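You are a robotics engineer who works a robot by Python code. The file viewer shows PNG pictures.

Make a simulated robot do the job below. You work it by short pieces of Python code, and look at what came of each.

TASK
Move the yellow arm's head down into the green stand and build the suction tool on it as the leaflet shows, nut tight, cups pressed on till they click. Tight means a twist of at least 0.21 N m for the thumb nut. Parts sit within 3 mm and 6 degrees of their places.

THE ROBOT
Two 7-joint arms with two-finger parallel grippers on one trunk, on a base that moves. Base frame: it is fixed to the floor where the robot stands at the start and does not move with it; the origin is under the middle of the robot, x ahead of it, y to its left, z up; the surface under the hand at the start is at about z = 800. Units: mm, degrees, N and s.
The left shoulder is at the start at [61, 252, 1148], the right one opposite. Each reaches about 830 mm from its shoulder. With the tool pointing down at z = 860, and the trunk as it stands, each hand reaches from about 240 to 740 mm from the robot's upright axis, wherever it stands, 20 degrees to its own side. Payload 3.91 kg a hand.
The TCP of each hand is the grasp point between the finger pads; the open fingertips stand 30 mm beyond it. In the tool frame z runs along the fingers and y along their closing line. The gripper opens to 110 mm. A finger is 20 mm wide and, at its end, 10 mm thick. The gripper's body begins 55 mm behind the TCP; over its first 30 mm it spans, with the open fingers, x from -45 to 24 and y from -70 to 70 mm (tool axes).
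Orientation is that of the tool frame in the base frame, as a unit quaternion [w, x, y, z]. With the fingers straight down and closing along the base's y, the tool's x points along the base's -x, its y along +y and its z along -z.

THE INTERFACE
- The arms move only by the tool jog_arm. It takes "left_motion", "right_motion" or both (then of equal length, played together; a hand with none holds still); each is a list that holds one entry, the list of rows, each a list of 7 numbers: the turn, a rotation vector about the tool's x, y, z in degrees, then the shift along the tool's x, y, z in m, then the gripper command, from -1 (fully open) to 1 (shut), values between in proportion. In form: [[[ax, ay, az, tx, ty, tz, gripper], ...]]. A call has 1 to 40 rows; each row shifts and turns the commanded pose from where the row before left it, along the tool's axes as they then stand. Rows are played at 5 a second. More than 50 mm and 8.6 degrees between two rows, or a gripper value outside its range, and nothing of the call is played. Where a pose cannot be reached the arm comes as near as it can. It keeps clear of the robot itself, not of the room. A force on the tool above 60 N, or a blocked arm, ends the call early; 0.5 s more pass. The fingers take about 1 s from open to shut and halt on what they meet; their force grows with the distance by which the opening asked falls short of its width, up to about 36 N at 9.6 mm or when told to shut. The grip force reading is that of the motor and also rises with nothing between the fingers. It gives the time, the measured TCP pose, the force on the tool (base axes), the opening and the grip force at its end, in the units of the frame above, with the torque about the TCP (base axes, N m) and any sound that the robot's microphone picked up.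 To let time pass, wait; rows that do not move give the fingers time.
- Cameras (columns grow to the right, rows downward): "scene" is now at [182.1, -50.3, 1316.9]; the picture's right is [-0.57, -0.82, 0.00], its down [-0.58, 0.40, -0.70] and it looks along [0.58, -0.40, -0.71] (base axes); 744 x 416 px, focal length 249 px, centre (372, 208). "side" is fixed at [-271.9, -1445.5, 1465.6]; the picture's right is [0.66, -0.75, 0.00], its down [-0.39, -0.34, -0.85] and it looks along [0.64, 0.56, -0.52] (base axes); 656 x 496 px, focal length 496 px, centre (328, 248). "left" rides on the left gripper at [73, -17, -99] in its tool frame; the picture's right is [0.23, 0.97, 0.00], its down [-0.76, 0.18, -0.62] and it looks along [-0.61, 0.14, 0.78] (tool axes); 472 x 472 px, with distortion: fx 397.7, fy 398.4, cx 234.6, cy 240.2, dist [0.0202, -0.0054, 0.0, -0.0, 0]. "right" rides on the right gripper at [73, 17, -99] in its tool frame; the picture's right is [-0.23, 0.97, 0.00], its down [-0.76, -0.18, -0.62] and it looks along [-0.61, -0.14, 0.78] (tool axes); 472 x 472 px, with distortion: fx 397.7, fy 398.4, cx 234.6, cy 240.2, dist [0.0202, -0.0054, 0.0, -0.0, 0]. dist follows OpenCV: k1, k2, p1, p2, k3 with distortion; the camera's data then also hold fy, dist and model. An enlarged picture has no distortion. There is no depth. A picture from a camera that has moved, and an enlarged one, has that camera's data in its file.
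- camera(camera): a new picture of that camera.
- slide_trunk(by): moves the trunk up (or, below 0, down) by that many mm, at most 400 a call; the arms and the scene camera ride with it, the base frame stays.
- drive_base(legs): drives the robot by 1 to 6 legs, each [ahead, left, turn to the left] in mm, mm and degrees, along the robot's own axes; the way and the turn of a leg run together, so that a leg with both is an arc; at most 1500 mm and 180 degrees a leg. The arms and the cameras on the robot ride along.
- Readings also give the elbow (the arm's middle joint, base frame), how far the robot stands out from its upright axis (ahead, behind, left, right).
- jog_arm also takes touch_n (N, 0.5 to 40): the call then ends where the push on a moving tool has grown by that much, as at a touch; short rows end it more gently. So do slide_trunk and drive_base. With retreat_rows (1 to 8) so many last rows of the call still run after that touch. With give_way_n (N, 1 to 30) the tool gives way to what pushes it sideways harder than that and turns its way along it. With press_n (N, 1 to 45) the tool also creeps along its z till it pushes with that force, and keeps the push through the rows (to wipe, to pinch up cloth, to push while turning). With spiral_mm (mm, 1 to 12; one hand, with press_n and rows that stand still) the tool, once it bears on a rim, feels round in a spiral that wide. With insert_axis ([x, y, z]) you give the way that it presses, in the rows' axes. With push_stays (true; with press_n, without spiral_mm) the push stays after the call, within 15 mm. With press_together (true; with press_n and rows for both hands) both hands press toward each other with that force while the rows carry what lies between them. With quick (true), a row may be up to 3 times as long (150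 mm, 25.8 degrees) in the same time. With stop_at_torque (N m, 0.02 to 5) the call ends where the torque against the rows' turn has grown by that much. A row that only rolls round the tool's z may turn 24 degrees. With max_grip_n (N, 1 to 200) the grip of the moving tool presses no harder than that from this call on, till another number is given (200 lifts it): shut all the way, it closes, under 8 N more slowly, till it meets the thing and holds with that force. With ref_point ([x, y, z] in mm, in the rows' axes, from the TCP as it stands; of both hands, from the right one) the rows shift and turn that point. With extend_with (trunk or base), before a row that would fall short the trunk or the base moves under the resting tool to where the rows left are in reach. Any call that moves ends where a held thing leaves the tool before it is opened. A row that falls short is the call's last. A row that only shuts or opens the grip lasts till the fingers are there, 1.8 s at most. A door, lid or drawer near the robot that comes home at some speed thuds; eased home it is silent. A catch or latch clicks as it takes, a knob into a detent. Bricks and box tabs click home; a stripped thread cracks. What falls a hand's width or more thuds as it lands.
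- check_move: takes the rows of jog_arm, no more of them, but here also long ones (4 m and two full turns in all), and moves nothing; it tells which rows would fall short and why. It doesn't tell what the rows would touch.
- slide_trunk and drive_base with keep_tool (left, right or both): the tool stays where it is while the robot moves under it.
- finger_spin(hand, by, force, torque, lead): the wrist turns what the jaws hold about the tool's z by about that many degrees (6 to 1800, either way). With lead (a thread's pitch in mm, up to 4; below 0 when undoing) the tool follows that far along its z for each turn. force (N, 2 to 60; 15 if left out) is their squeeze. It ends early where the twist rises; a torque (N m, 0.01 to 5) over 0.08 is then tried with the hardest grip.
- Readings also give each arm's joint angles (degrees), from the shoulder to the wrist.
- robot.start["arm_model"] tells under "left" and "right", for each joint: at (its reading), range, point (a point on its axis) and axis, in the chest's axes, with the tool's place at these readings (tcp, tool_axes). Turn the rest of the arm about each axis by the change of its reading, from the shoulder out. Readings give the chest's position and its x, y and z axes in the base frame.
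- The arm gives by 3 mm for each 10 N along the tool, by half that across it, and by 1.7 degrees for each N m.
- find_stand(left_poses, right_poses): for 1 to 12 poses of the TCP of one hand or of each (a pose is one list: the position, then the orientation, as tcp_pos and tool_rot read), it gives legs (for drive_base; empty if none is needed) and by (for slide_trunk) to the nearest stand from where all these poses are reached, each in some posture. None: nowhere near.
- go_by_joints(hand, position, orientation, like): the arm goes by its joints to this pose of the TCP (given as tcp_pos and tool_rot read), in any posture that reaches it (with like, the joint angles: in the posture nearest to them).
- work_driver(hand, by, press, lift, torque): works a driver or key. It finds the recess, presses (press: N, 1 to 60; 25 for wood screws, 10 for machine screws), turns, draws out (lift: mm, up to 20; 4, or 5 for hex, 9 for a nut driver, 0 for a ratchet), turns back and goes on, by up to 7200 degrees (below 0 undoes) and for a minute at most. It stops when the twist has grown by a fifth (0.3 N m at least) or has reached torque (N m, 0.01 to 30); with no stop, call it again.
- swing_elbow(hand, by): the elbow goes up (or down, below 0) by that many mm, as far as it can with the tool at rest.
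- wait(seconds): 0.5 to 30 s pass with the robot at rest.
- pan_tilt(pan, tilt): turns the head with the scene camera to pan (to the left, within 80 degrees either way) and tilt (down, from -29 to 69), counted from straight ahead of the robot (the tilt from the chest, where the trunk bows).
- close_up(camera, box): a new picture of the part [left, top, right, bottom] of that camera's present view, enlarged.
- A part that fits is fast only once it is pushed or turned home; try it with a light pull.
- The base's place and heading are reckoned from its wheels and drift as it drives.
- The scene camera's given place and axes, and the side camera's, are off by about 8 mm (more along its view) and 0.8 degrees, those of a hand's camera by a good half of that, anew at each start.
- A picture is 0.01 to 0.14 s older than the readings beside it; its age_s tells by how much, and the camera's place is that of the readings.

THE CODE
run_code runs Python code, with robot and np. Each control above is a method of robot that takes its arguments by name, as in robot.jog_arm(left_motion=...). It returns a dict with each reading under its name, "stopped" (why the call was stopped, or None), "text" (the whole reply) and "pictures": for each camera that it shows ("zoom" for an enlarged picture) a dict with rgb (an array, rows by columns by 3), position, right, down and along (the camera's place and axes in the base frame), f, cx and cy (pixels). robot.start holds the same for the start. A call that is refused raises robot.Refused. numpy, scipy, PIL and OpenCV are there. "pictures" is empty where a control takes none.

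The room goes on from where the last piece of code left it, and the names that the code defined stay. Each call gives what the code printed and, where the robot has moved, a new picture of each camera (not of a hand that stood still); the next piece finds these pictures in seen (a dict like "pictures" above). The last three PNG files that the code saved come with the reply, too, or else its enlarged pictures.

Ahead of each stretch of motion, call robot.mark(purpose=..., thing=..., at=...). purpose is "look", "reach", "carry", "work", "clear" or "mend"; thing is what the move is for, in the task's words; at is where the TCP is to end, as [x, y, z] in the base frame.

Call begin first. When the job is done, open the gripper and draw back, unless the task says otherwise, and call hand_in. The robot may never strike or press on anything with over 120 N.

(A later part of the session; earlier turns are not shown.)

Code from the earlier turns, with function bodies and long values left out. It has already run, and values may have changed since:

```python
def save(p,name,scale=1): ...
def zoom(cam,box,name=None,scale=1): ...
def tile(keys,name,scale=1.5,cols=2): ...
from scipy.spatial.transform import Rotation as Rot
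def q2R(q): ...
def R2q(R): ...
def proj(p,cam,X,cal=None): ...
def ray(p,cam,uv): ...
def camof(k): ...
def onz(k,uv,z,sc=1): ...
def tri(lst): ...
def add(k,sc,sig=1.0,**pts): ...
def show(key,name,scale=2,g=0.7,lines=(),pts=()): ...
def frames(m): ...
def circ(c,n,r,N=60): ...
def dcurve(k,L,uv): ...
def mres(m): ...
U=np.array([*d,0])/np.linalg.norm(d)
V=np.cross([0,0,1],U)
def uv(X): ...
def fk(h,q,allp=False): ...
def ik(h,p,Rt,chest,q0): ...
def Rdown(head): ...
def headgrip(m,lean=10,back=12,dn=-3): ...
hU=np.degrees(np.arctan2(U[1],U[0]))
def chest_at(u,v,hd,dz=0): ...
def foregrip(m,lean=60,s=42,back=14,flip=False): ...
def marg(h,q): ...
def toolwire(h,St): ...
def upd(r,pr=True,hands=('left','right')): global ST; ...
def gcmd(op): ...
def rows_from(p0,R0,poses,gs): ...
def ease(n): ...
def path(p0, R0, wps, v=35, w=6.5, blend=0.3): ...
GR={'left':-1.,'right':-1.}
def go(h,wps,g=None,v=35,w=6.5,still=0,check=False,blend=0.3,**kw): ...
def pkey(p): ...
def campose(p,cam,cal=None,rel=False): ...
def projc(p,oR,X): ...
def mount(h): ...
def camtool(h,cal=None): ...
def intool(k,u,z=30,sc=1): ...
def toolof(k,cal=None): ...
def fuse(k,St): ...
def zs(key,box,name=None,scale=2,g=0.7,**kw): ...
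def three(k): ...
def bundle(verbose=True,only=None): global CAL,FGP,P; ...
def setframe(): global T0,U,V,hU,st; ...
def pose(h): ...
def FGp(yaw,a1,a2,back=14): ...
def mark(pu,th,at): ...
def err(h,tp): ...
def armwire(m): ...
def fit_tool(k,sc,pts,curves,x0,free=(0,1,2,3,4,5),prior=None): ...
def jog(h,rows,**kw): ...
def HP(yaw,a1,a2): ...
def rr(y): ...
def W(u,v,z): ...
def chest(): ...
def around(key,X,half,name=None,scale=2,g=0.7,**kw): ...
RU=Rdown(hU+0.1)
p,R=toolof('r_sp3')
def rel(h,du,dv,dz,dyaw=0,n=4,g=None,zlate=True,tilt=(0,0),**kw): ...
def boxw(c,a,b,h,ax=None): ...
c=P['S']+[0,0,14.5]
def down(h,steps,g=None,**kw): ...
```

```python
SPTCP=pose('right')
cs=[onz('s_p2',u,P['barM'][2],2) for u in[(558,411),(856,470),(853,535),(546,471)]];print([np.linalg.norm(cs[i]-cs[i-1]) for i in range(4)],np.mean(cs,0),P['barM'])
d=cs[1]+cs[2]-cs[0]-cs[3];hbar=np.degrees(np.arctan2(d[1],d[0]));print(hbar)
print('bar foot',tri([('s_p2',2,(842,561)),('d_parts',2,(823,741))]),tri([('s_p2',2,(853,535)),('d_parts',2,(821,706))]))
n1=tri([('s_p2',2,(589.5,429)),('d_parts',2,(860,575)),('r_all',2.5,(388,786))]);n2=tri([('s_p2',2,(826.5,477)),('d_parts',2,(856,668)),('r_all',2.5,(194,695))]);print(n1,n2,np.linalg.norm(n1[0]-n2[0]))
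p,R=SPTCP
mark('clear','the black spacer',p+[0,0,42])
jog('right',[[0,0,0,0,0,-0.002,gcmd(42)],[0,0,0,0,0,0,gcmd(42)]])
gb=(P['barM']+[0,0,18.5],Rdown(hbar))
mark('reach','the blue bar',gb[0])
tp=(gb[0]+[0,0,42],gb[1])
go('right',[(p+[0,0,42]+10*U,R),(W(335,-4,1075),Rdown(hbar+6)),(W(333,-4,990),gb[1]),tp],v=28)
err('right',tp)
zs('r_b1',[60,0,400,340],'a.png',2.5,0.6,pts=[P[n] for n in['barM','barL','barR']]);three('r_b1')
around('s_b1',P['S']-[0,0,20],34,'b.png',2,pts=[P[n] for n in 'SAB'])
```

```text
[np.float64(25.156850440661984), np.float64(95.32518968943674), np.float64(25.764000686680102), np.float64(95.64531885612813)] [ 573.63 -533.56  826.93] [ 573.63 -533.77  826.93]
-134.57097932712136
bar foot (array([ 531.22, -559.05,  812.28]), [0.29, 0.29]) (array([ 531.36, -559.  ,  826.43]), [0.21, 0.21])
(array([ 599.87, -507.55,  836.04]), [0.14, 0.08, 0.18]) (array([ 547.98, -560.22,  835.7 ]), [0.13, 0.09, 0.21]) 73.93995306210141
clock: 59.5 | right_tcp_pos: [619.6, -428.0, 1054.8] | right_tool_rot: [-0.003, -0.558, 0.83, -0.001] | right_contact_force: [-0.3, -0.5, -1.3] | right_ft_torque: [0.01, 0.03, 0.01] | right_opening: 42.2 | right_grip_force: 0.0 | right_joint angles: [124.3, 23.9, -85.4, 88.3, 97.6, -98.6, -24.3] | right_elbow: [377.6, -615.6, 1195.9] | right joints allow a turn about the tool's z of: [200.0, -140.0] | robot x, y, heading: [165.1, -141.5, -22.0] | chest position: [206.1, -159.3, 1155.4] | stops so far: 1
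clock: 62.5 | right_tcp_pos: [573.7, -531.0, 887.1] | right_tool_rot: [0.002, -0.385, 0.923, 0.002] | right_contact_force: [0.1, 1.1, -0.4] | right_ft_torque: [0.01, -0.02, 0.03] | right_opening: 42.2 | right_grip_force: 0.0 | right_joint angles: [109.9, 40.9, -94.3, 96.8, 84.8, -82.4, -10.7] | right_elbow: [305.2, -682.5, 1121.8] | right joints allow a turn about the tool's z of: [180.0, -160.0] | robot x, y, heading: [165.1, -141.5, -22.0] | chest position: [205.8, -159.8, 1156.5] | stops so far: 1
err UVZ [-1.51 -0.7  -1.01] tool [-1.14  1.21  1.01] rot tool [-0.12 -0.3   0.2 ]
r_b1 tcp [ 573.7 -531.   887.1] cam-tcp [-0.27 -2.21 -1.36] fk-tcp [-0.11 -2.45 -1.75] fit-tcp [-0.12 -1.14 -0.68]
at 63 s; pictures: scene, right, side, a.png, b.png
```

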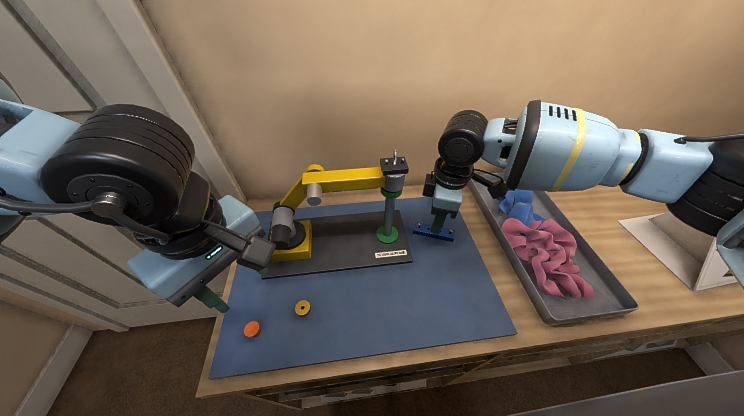

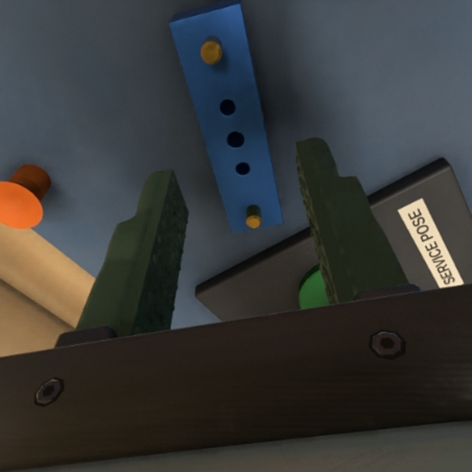

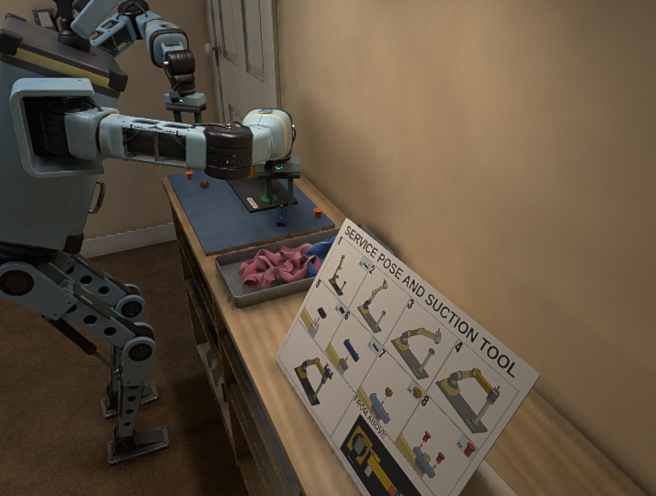

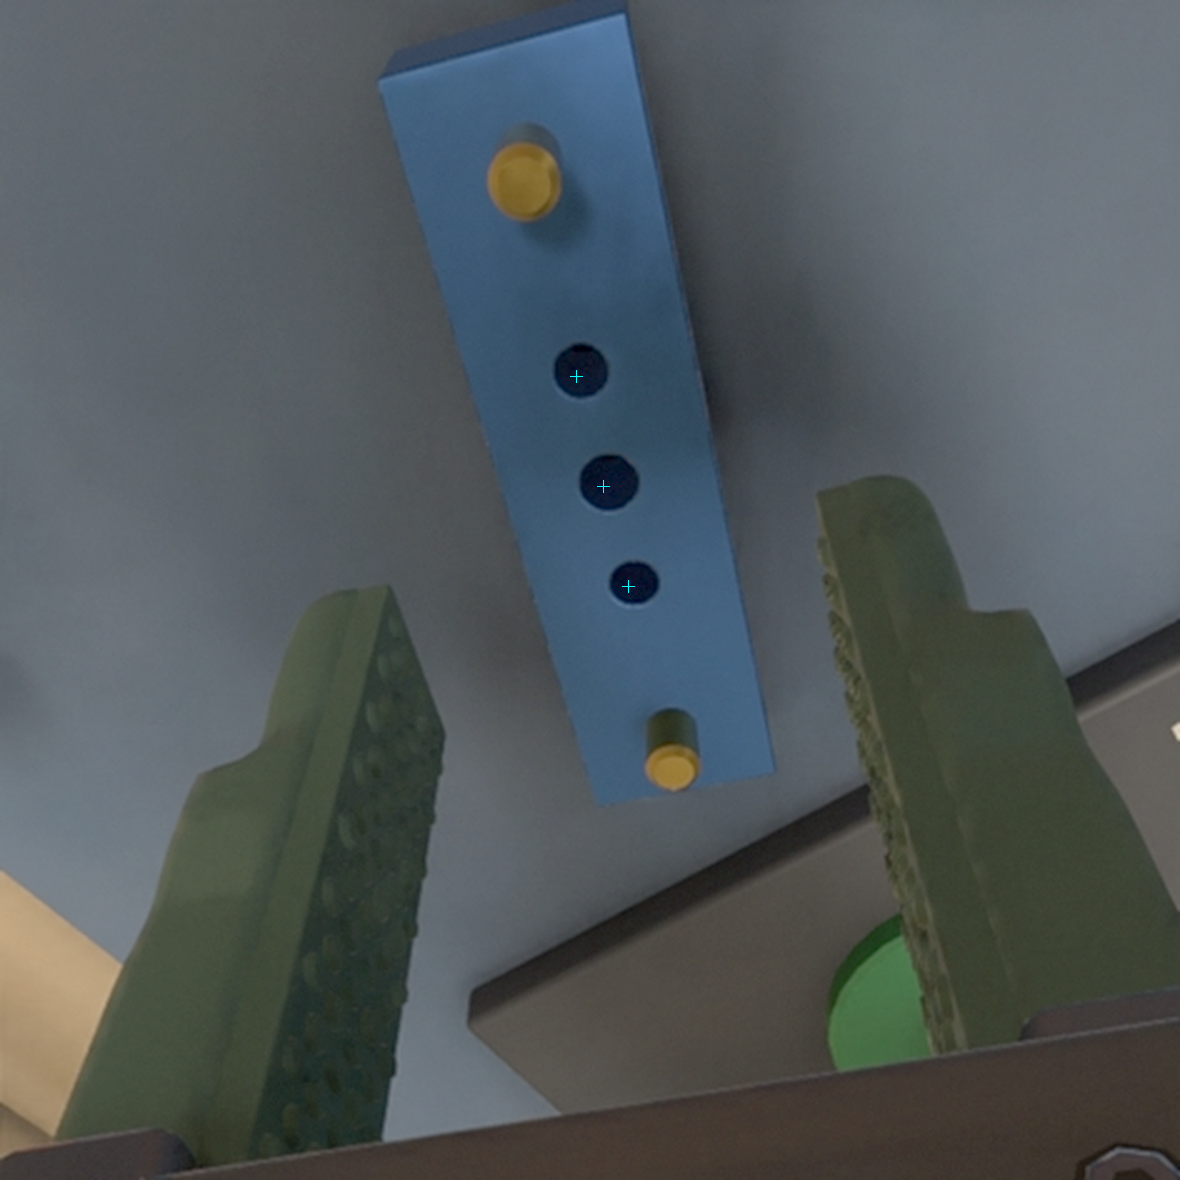

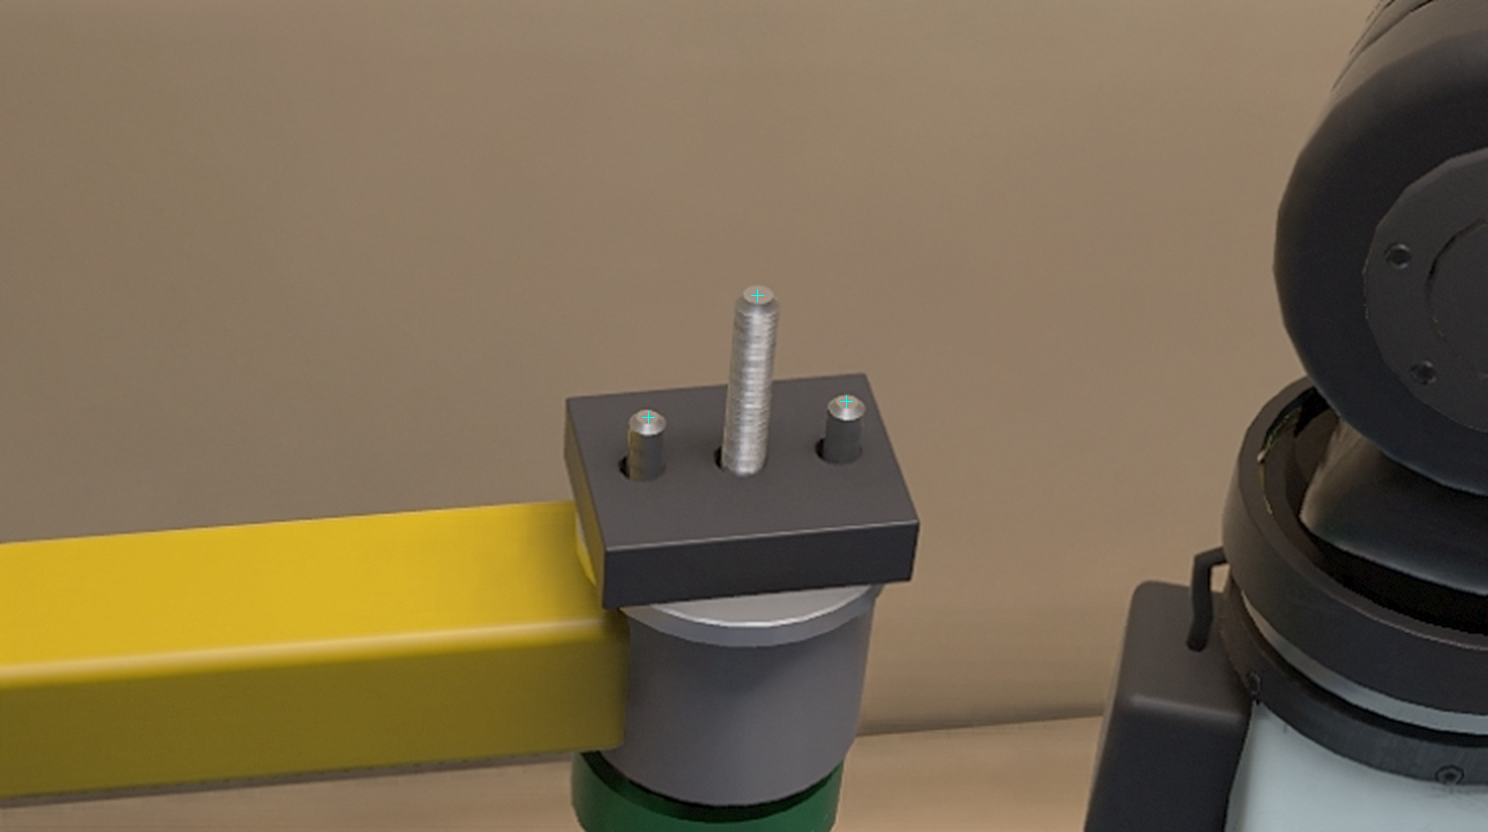

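```python
x=fit_tool('r_b1',2.5,[((14.2,0,0),(581,370.5)),((0,0,0),(609,482)),((-14.2,0,0),(634,583)),((37,0,-9),(524.5,183)),((-37,0,-9),(673,771)),((47.8,-12.8,0),(379,82)),((47.8,12.8,0),(628,13)),((-47.8,12.8,0),(775,772)),((-47.8,-12.8,0),(597,805))],[],[0,0,60,0,0,0],prior=[9,9,3,.3,.3,2])
p,R=pose('right');c=p+R@x[:3];dd=R@Rot.from_rotvec(np.radians(x[3:])).as_matrix()[:,0];hb=np.degrees(np.arctan2(dd[1],dd[0]));print(c,hb)
assert np.linalg.norm(c-P['barM'])<3
gb=(c*[1,1,0]+[0,0,(c[2]+P['barM'][2])/2+19.5],Rdown(hb))
go('right',[gb],v=11)
r=jog('right',[[0,0,0,0,0,0,1]])
if 22<r['right_opening']<29:
    tp=(P['S']+[0,0,39],Rdown(hU+0.2))
    mark('carry','the blue bar',P['S']+[0,0,-27+33.5])
    go('right',[(gb[0]+[0,0,130],gb[1]),(W(322,-3,1110),Rdown(hb+12)),(tp[0]+12*U+[0,0,14],tp[1]),tp],v=25)
    err('right',tp)
    c=P['S']+[0,0,19.5]
    zs('r_b2',[60,0,400,340],'a.png',2.5,0.6);three('r_b2')
    around('s_b2',P['S'],36,'b.png',2,pts=[P[n] for n in 'AB'])
    around('d_b2',P['S'],24,'c.png',1.6,pts=[P[n] for n in 'AB'])
```

```text
fit [ 1.65 -0.6  59.73 -0.01  0.08  0.03] res [ 0.1 -0.1  0.1  0.4  0.2  0.7  0.4  0.1 -0.1 -1.5  0.2 -0.8 -0.9  0.3 -0.2  0.5  0.3  0.5  0.2 -0.1 -0.1 -0.   0.3  0. ]
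[ 572.95 -533.39  826.68] -134.80447981233814
clock: 63.8 | right_tcp_pos: [574.4, -533.2, 845.6] | right_tool_rot: [0.002, -0.384, 0.923, 0.002] | right_contact_force: [0.3, -0.1, 0.0] | right_ft_torque: [0.03, -0.02, -0.02] | right_opening: 42.2 | right_grip_force: 0.0 | right_joint angles: [105.9, 40.2, -95.3, 94.8, 81.6, -78.9, -11.3] | right_elbow: [306.7, -676.0, 1096.8] | right joints allow a turn about the tool's z of: [180.0, -160.0] | robot x, y, heading: [165.1, -141.5, -22.0] | chest position: [205.8, -159.8, 1156.4] | stops so far: 1
clock: 64.5 | right_tcp_pos: [574.3, -533.2, 845.7] | right_tool_rot: [-0.001, -0.385, 0.923, 0.0] | right_contact_force: [-0.1, 0.3, 0.1] | right_mean force: [0.23, -0.2, -0.29] | right_ft_torque: [-0.05, 0.0, 0.0] | right_opening: 25.8 | right_grip_force: 35.9 | right_joint angles: [106.0, 40.0, -95.4, 94.8, 81.5, -79.2, -11.2] | right_elbow: [310.1, -674.3, 1099.6] | right joints allow a turn about the tool's z of: [180.0, -160.0] | robot x, y, heading: [165.1, -141.5, -22.0] | chest position: [205.8, -159.9, 1156.4] | stops so far: 1
clock: 67.8 | right_tcp_pos: [618.2, -431.9, 1100.7] | right_tool_rot: [-0.002, -0.555, 0.832, 0.001] | right_contact_force: [-0.4, -0.1, -1.1] | right_ft_torque: [0.0, 0.03, 0.0] | right_opening: 25.8 | right_grip_force: 35.8 | right_joint angles: [128.7, 23.1, -84.2, 85.2, 101.3, -101.8, -25.4] | right_elbow: [379.2, -610.6, 1222.8] | right joints allow a turn about the tool's z of: [200.0, -140.0] | robot x, y, heading: [165.1, -141.5, -22.0] | chest position: [206.0, -159.8, 1156.4] | stops so far: 1
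err UVZ [0.28 0.73 0.27] tool [ 0.28 -0.73 -0.27] rot tool [-0.22  0.13  0.25]
r_b2 tcp [ 618.2 -431.9 1100.7] cam-tcp [ 2.84 -0.87 -0.84] fk-tcp [ 1.05 -0.66 -0.56] fit-tcp [ 1.43 -0.45 -0.42]
at 68 s; pictures: scene, right, side, a.png, b.png, c.png
```

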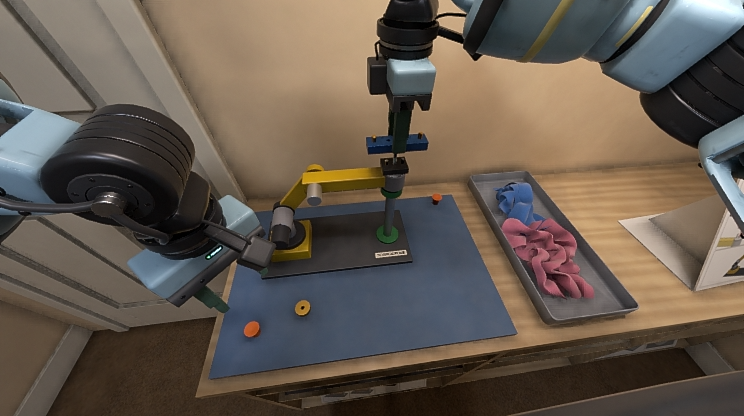

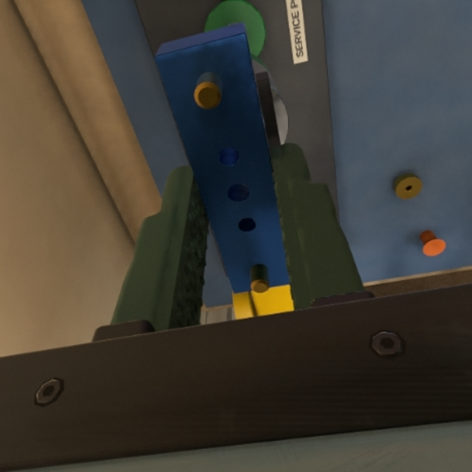

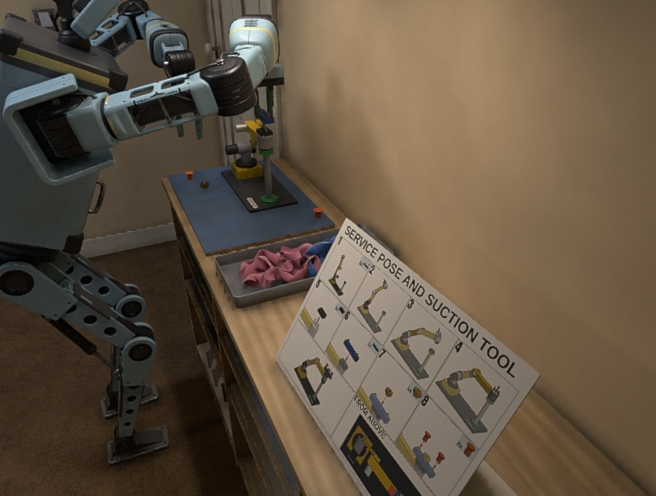

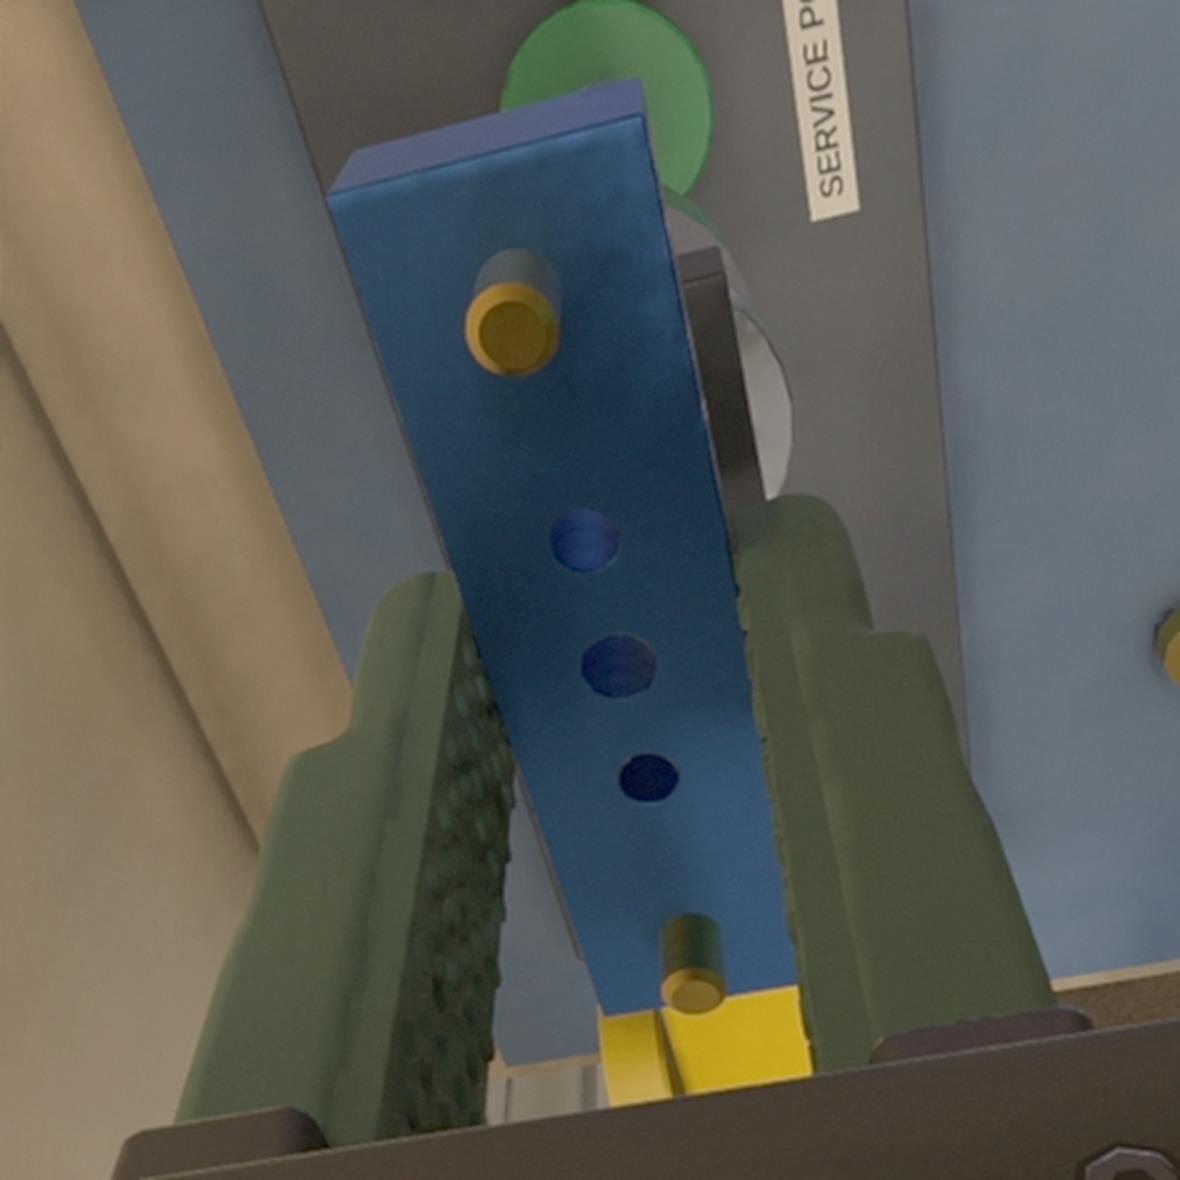

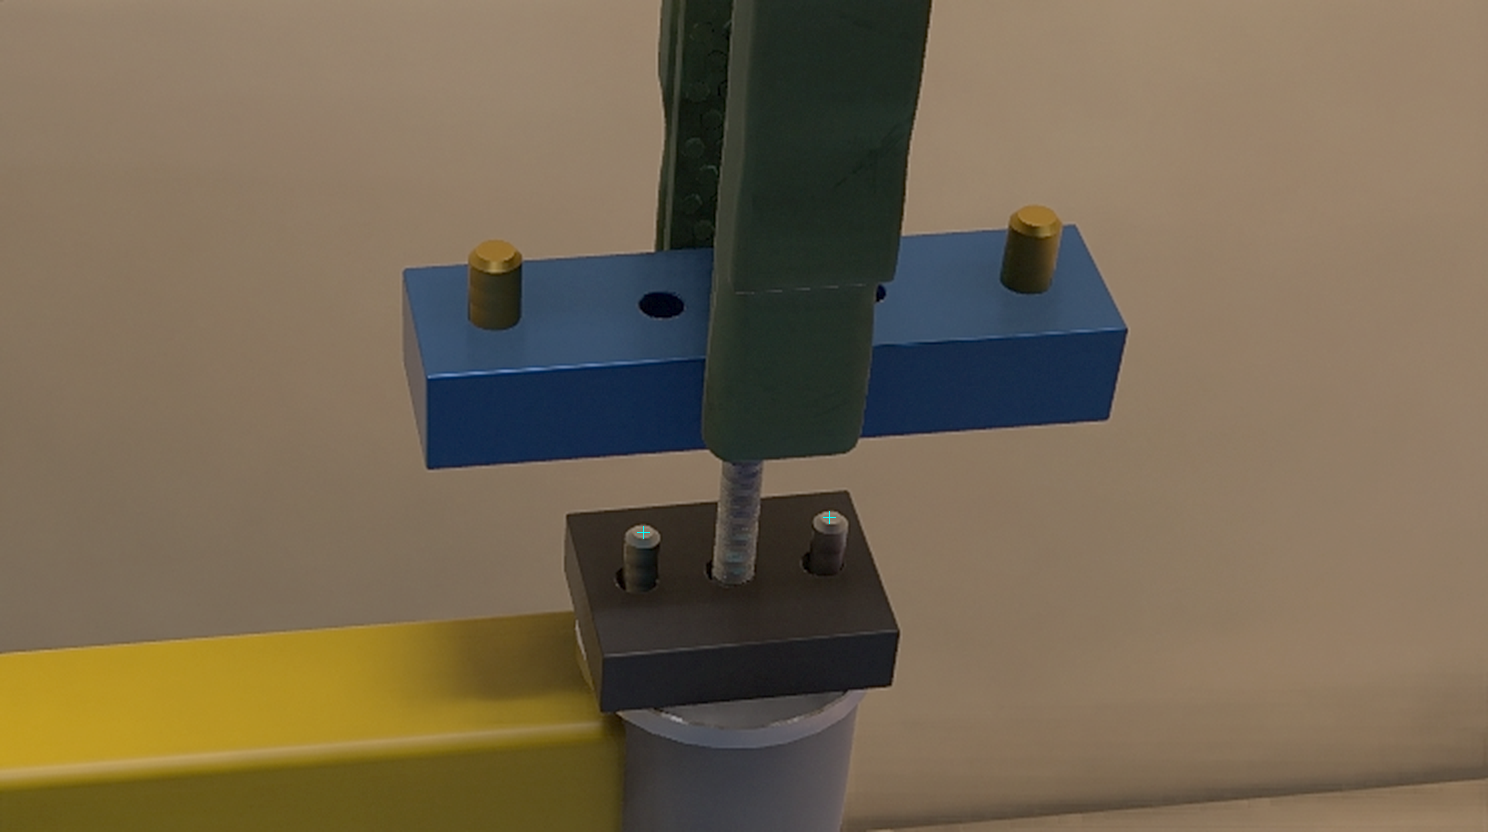

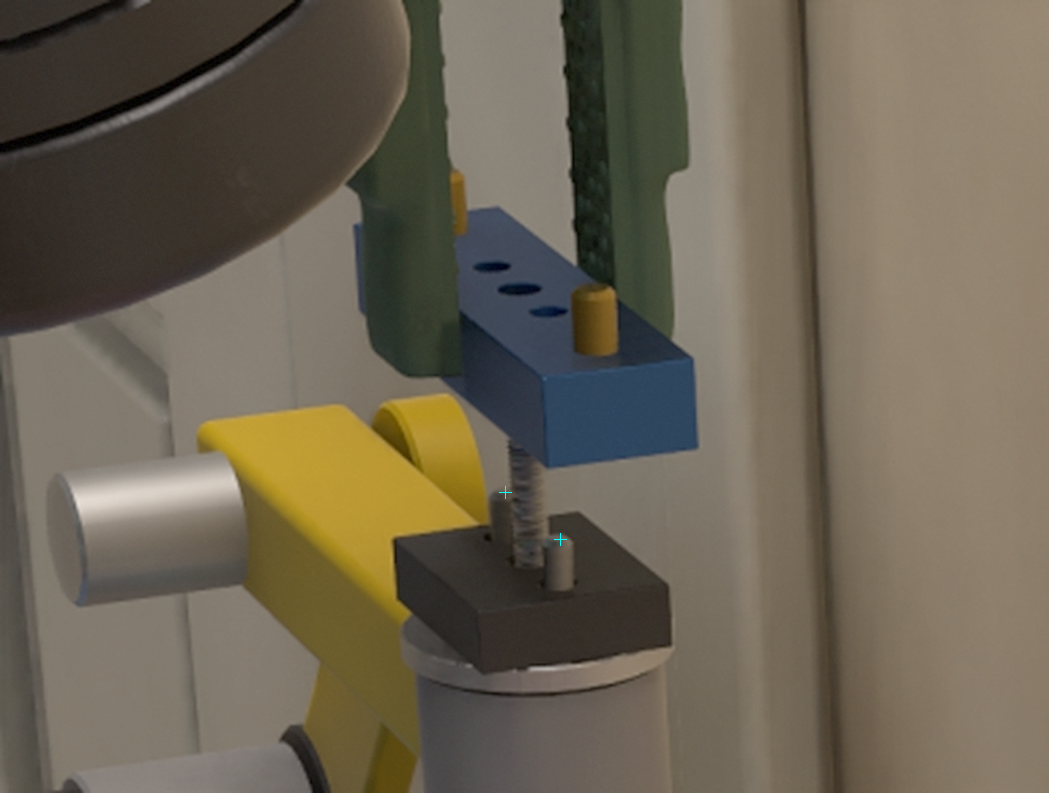

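```python
Q={}
for n,a,b in[('FL',(402,268),(498,207)),('FR',(1075,224),(693,357)),('NR',(1128,327),(541,377)),('NL',(427,378),(354,224)),('hB',(661.5,304.5),(491.5,266)),('nipR',(1036,215),(594,289)),('A',(830,517),(560,539)),('B',(643,532),(504.5,492))]:
    X,e=tri([('s_b2',2,a),('d_b2',1.6,b)]);Q[n]=uv(X);print(n,Q[n],e)
c=(Q['FL']+Q['FR']+Q['NR']+Q['NL'])/4;d=Q['FR']+Q['NR']-Q['FL']-Q['NL'];print('centre',c,'yaw',np.degrees(d[1]/d[0]),'pitch',np.degrees(d[2]/d[0]),'stud',uv(P['S']))
x=fit_tool('r_b2',2.5,[((14.2,0,0),(585,540)),((0,0,0),(619,666)),((-14.2,0,0),(649,777.5)),((37,0,-9),(511.5,335)),((-37,0,-9),(695,995)),((47.8,-12.8,0),(328,195)),((47.8,12.8,0),(644,114)),((-47.8,-12.8,0),(604,1015))],[],[0,0,19,0,0,0],prior=[9,9,3,1,1,2])
```

```text
FL [ 171.01   11.93 1080.31] [0.13, 0.13]
FR [ 266.49   12.   1080.08] [0.03, 0.03]
NR [ 266.69  -13.76 1080.2 ] [0.07, 0.07]
NL [ 171.27  -13.77 1080.34] [0.05, 0.05]
hB [ 204.98   -0.95 1080.41] [0.04, 0.04]
nipR [ 255.95   -0.42 1089.88] [0.04, 0.04]
A [ 232.3    -1.01 1042.09] [0.01, 0.01]
B [ 204.43   -1.1  1042.11] [0.0, 0.0]
centre [ 218.87   -0.9  1080.23] yaw 0.023373589071811012 pitch -0.1106077871928481 stud [ 218.26   -1.26 1061.01]
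fit [ 0.61  0.03 19.01 -0.73  0.24  0.02] res [ 0.1  0.   0.2  0.7  0.2  1.1  0.5 -0.9 -0.4 -1.4 -0.6  0.2 -0.1  0.2  0.   0.2  0.1  0.   0.  -0.7  0.2  0. ]
at 68 s; pictures: none, as the robot has not moved
```

```python
def down(h,steps,g=None,du=0,dv=0,nc=1,**kw):
    p,R=pose(h);pp=[(p-[0,0,z]+min(1,(i+1)/nc)*(du*U+dv*V),R) for i,z in enumerate(np.cumsum(steps))]
    r=jog(h,rows_from(p,R,pp,GR[h] if g is None else g),**kw);print('went down',(p-pose(h)[0])[2],'of',sum(steps));return r
r=down('right',[1,2,2,2,4,4,4,2.5,2,2,2,2,1.5,1,1,1,0.8],du=-0.45,dv=-0.2,touch_n=6)
around('s_b3',P['S']-[0,0,15],36,'b.png',2)
around('d_b3',P['S']-[0,0,25],24,'c.png',1.6)
```

```text
clock: 71.8 | right_tcp_pos: [620.0, -430.7, 1068.5] | right_tool_rot: [-0.001, -0.555, 0.832, -0.001] | right_contact_force: [-0.6, -0.1, 0.7] | right_ft_torque: [-0.05, 0.0, 0.04] | right_opening: 25.8 | right_grip_force: 36.5 | right_joint angles: [125.6, 24.0, -85.0, 87.8, 98.7, -99.4, -24.4] | right_elbow: [378.6, -614.7, 1207.1] | right joints allow a turn about the tool's z of: [200.0, -140.0] | robot x, y, heading: [165.1, -141.5, -22.0] | chest position: [205.8, -159.8, 1156.4] | stops so far: 1 | stopped in row 17 (right hand): the force on the tool changed by as much as was asked; the commanded pose now lies on the row's line, as far along as the tool got
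went down 30.88091330052407 of 34.8
at 72 s; pictures: scene, right, side, b.png, c.png
```

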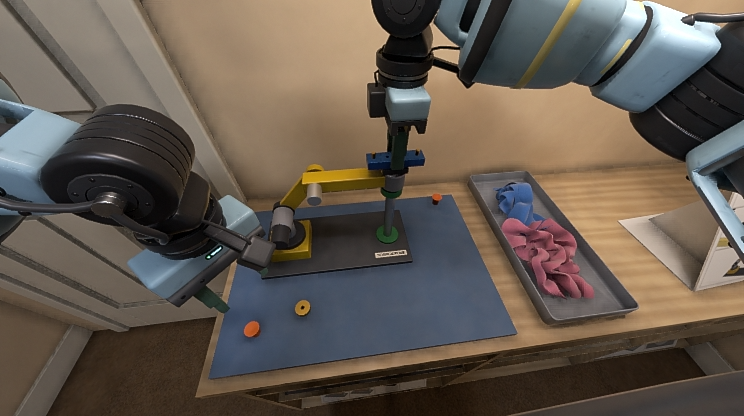

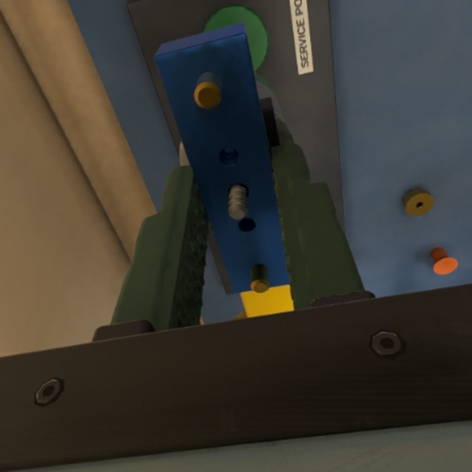

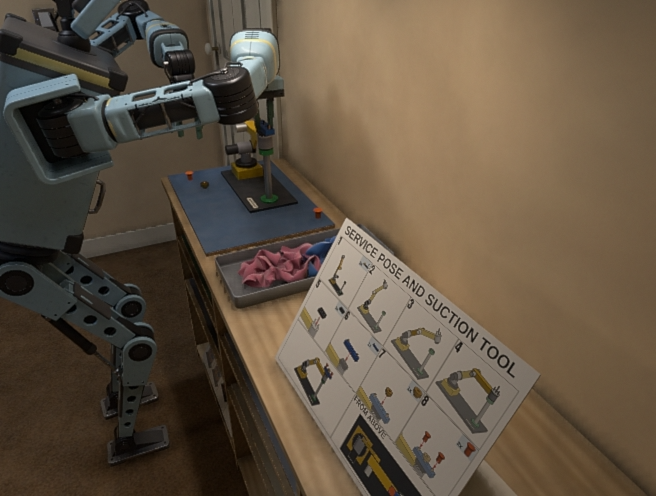

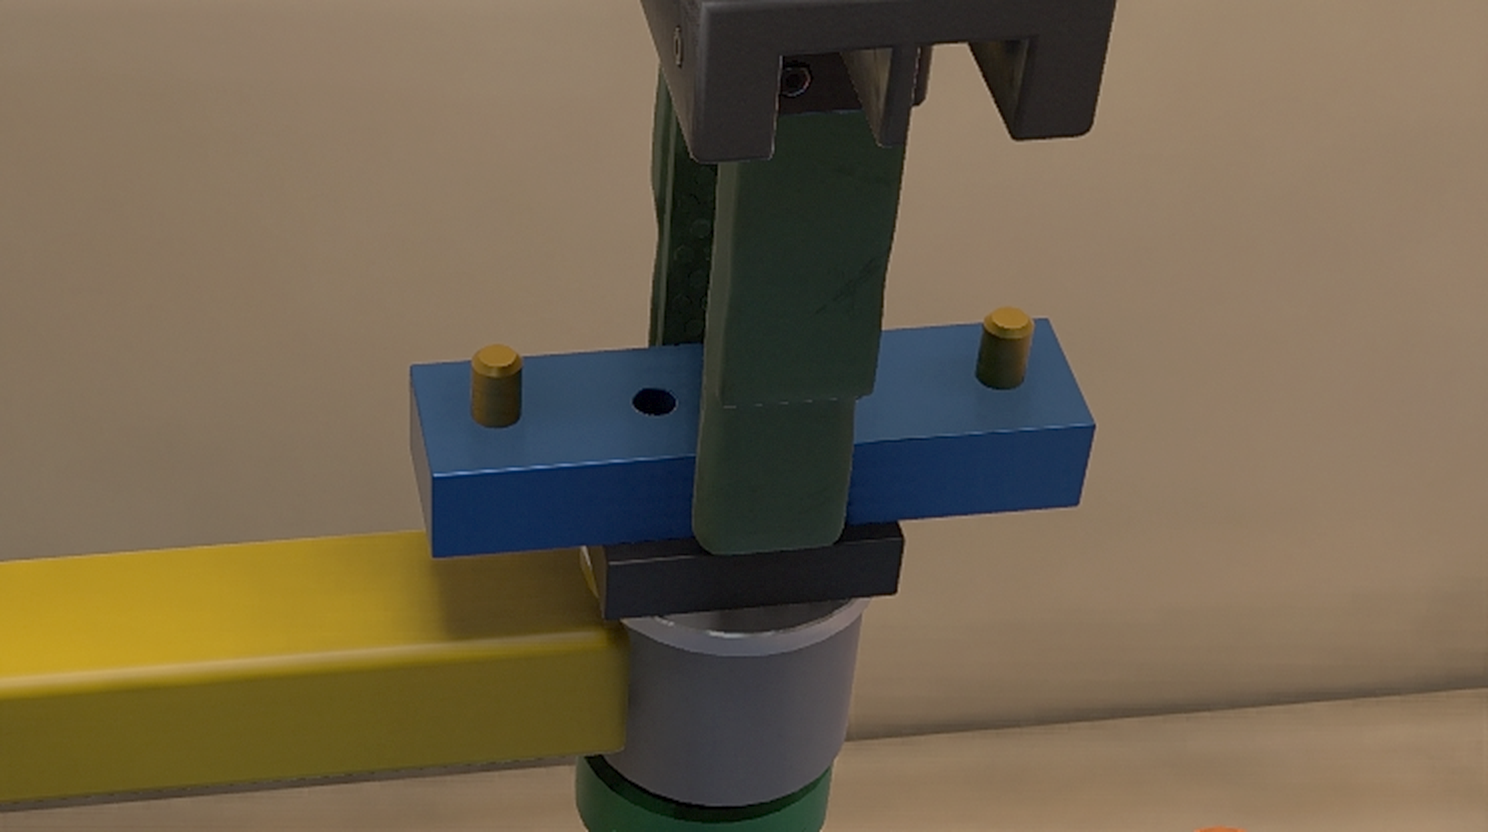

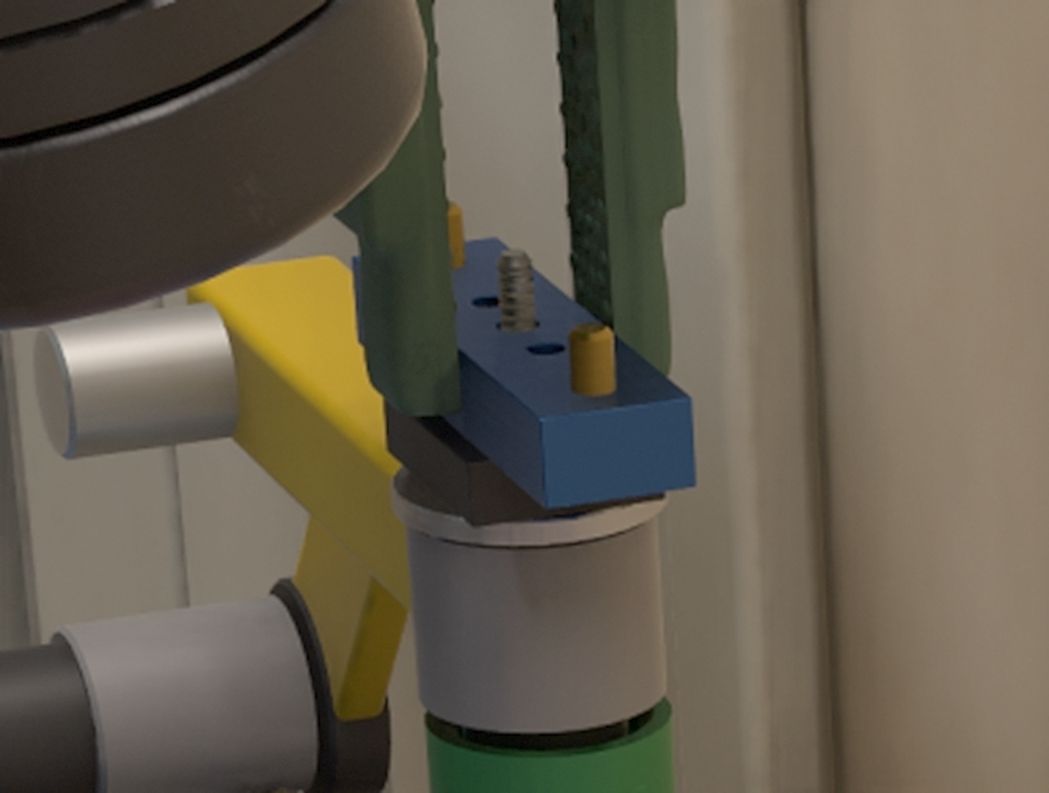

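```python
for n,a,b in[('FL',(411,365),(497,237)),('FR',(1047,318),(691,396)),('NR',(1095,424),(540,418))]:
    print(n,uv(tri([('s_b3',2,a),('d_b3',1.6,b)])[0]))
vs=[onz('l_all',u,P['nut'][2],2.5)-P['nut'] for u in[(22,138),(57,148),(89,175),(109,208),(111,241),(95,265),(65,274),(29,264)]]
an=np.array([np.degrees(np.arctan2(v[1],v[0])) for v in vs]);print(an%30,[round(float(np.linalg.norm(v)),1) for v in vs])
av=np.degrees(np.angle(np.exp(1j*np.radians(an*12)).mean()))/12
hn=(av+15-200)%30+200;print(hn)
p,R=pose('right');wp=W(430,55,1110)
mark('clear','the blue bar',wp)
jog('right',[[0,0,0,0,0,0,gcmd(40)]])
go('right',[(p+[0,0,38],R),(wp,Rdown(235))],v=24)
gn=(P['nut']+[0,0,20.5],Rdown(hn))
mark('reach','the thumb nut',gn[0])
tp=(gn[0]+[0,0,35],gn[1])
go('left',[(tp[0]+[0,0,35],tp[1]),tp],g=gcmd(44),v=20)
err('left',tp)
around('l_n1',P['nut'],75,'a.png',2,pts=[P['nut']]);three('l_n1')
around('s_b4',P['S']-[0,0,15],36,'b.png',2,pts=[P['S']])
around('d_b4',P['S']-[0,0,25],24,'c.png',1.6,pts=[P['S']])
```

```text
FL [ 171.22   10.97 1049.61]
FR [ 266.37   11.09 1049.45]
NR [ 266.5   -14.6  1049.41]
[10.   12.04 11.99 12.57 12.9  13.13 13.2  13.46] [14.3, 14.4, 14.1, 14.4, 14.5, 14.6, 14.7, 14.4]
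207.423209061234
clock: 72.5 | right_tcp_pos: [620.0, -430.7, 1068.4] | right_tool_rot: [-0.001, -0.555, 0.832, -0.001] | right_contact_force: [0.1, -0.1, -0.3] | right_mean force: [0.17, -0.36, -0.03] | right_ft_torque: [0.03, -0.02, 0.0] | right_opening: 40.3 | right_grip_force: 0.0 | right_joint angles: [125.6, 24.0, -85.0, 87.8, 98.7, -99.4, -24.4] | right_elbow: [378.6, -614.7, 1207.1] | right joints allow a turn about the tool's z of: [200.0, -140.0] | robot x, y, heading: [165.1, -141.5, -22.0] | chest position: [205.8, -159.8, 1156.4] | stops so far: 1
clock: 75.1 | right_tcp_pos: [589.1, -649.2, 1109.3] | right_tool_rot: [0.0, -0.463, 0.887, 0.002] | right_contact_force: [0.4, 0.2, -0.1] | right_ft_torque: [-0.01, -0.04, 0.0] | right_opening: 40.3 | right_grip_force: 0.0 | right_joint angles: [128.6, 42.0, -84.3, 74.5, 95.9, -106.3, -43.1] | right_elbow: [296.9, -684.6, 1211.9] | right joints allow a turn about the tool's z of: [210.0, -120.0] | robot x, y, heading: [165.1, -141.5, -22.0] | chest position: [207.0, -158.7, 1156.0] | stops so far: 1
clock: 76.9 | left_tcp_pos: [553.9, -201.2, 882.3] | left_tool_rot: [0.0, -0.235, 0.972, -0.001] | left_contact_force: [-0.4, -0.1, 0.1] | left_ft_torque: [0.0, 0.02, -0.01] | left_opening: 43.6 | left_grip_force: 0.0 | left_joint angles: [130.4, 24.5, -119.4, 121.3, -90.2, 63.3, -37.5] | left_elbow: [643.2, 61.4, 1210.6] | left joints allow a turn about the tool's z of: [130.0, -210.0] | robot x, y, heading: [165.1, -141.5, -22.0] | chest position: [207.1, -159.0, 1155.3] | stops so far: 1
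err UVZ [ 0.41 -0.94 -1.07] tool [0.92 0.46 1.07] rot tool [0.06 0.08 0.22]
l_n1 tcp [ 553.9 -201.2  882.3] cam-tcp [ 0.93 -1.15  1.48] fk-tcp [ 0.67 -0.47  1.1 ] fit-tcp [ 0.4  -0.55  0.72]
at 77 s; pictures: scene, right, left, side, a.png, b.png, c.png
```

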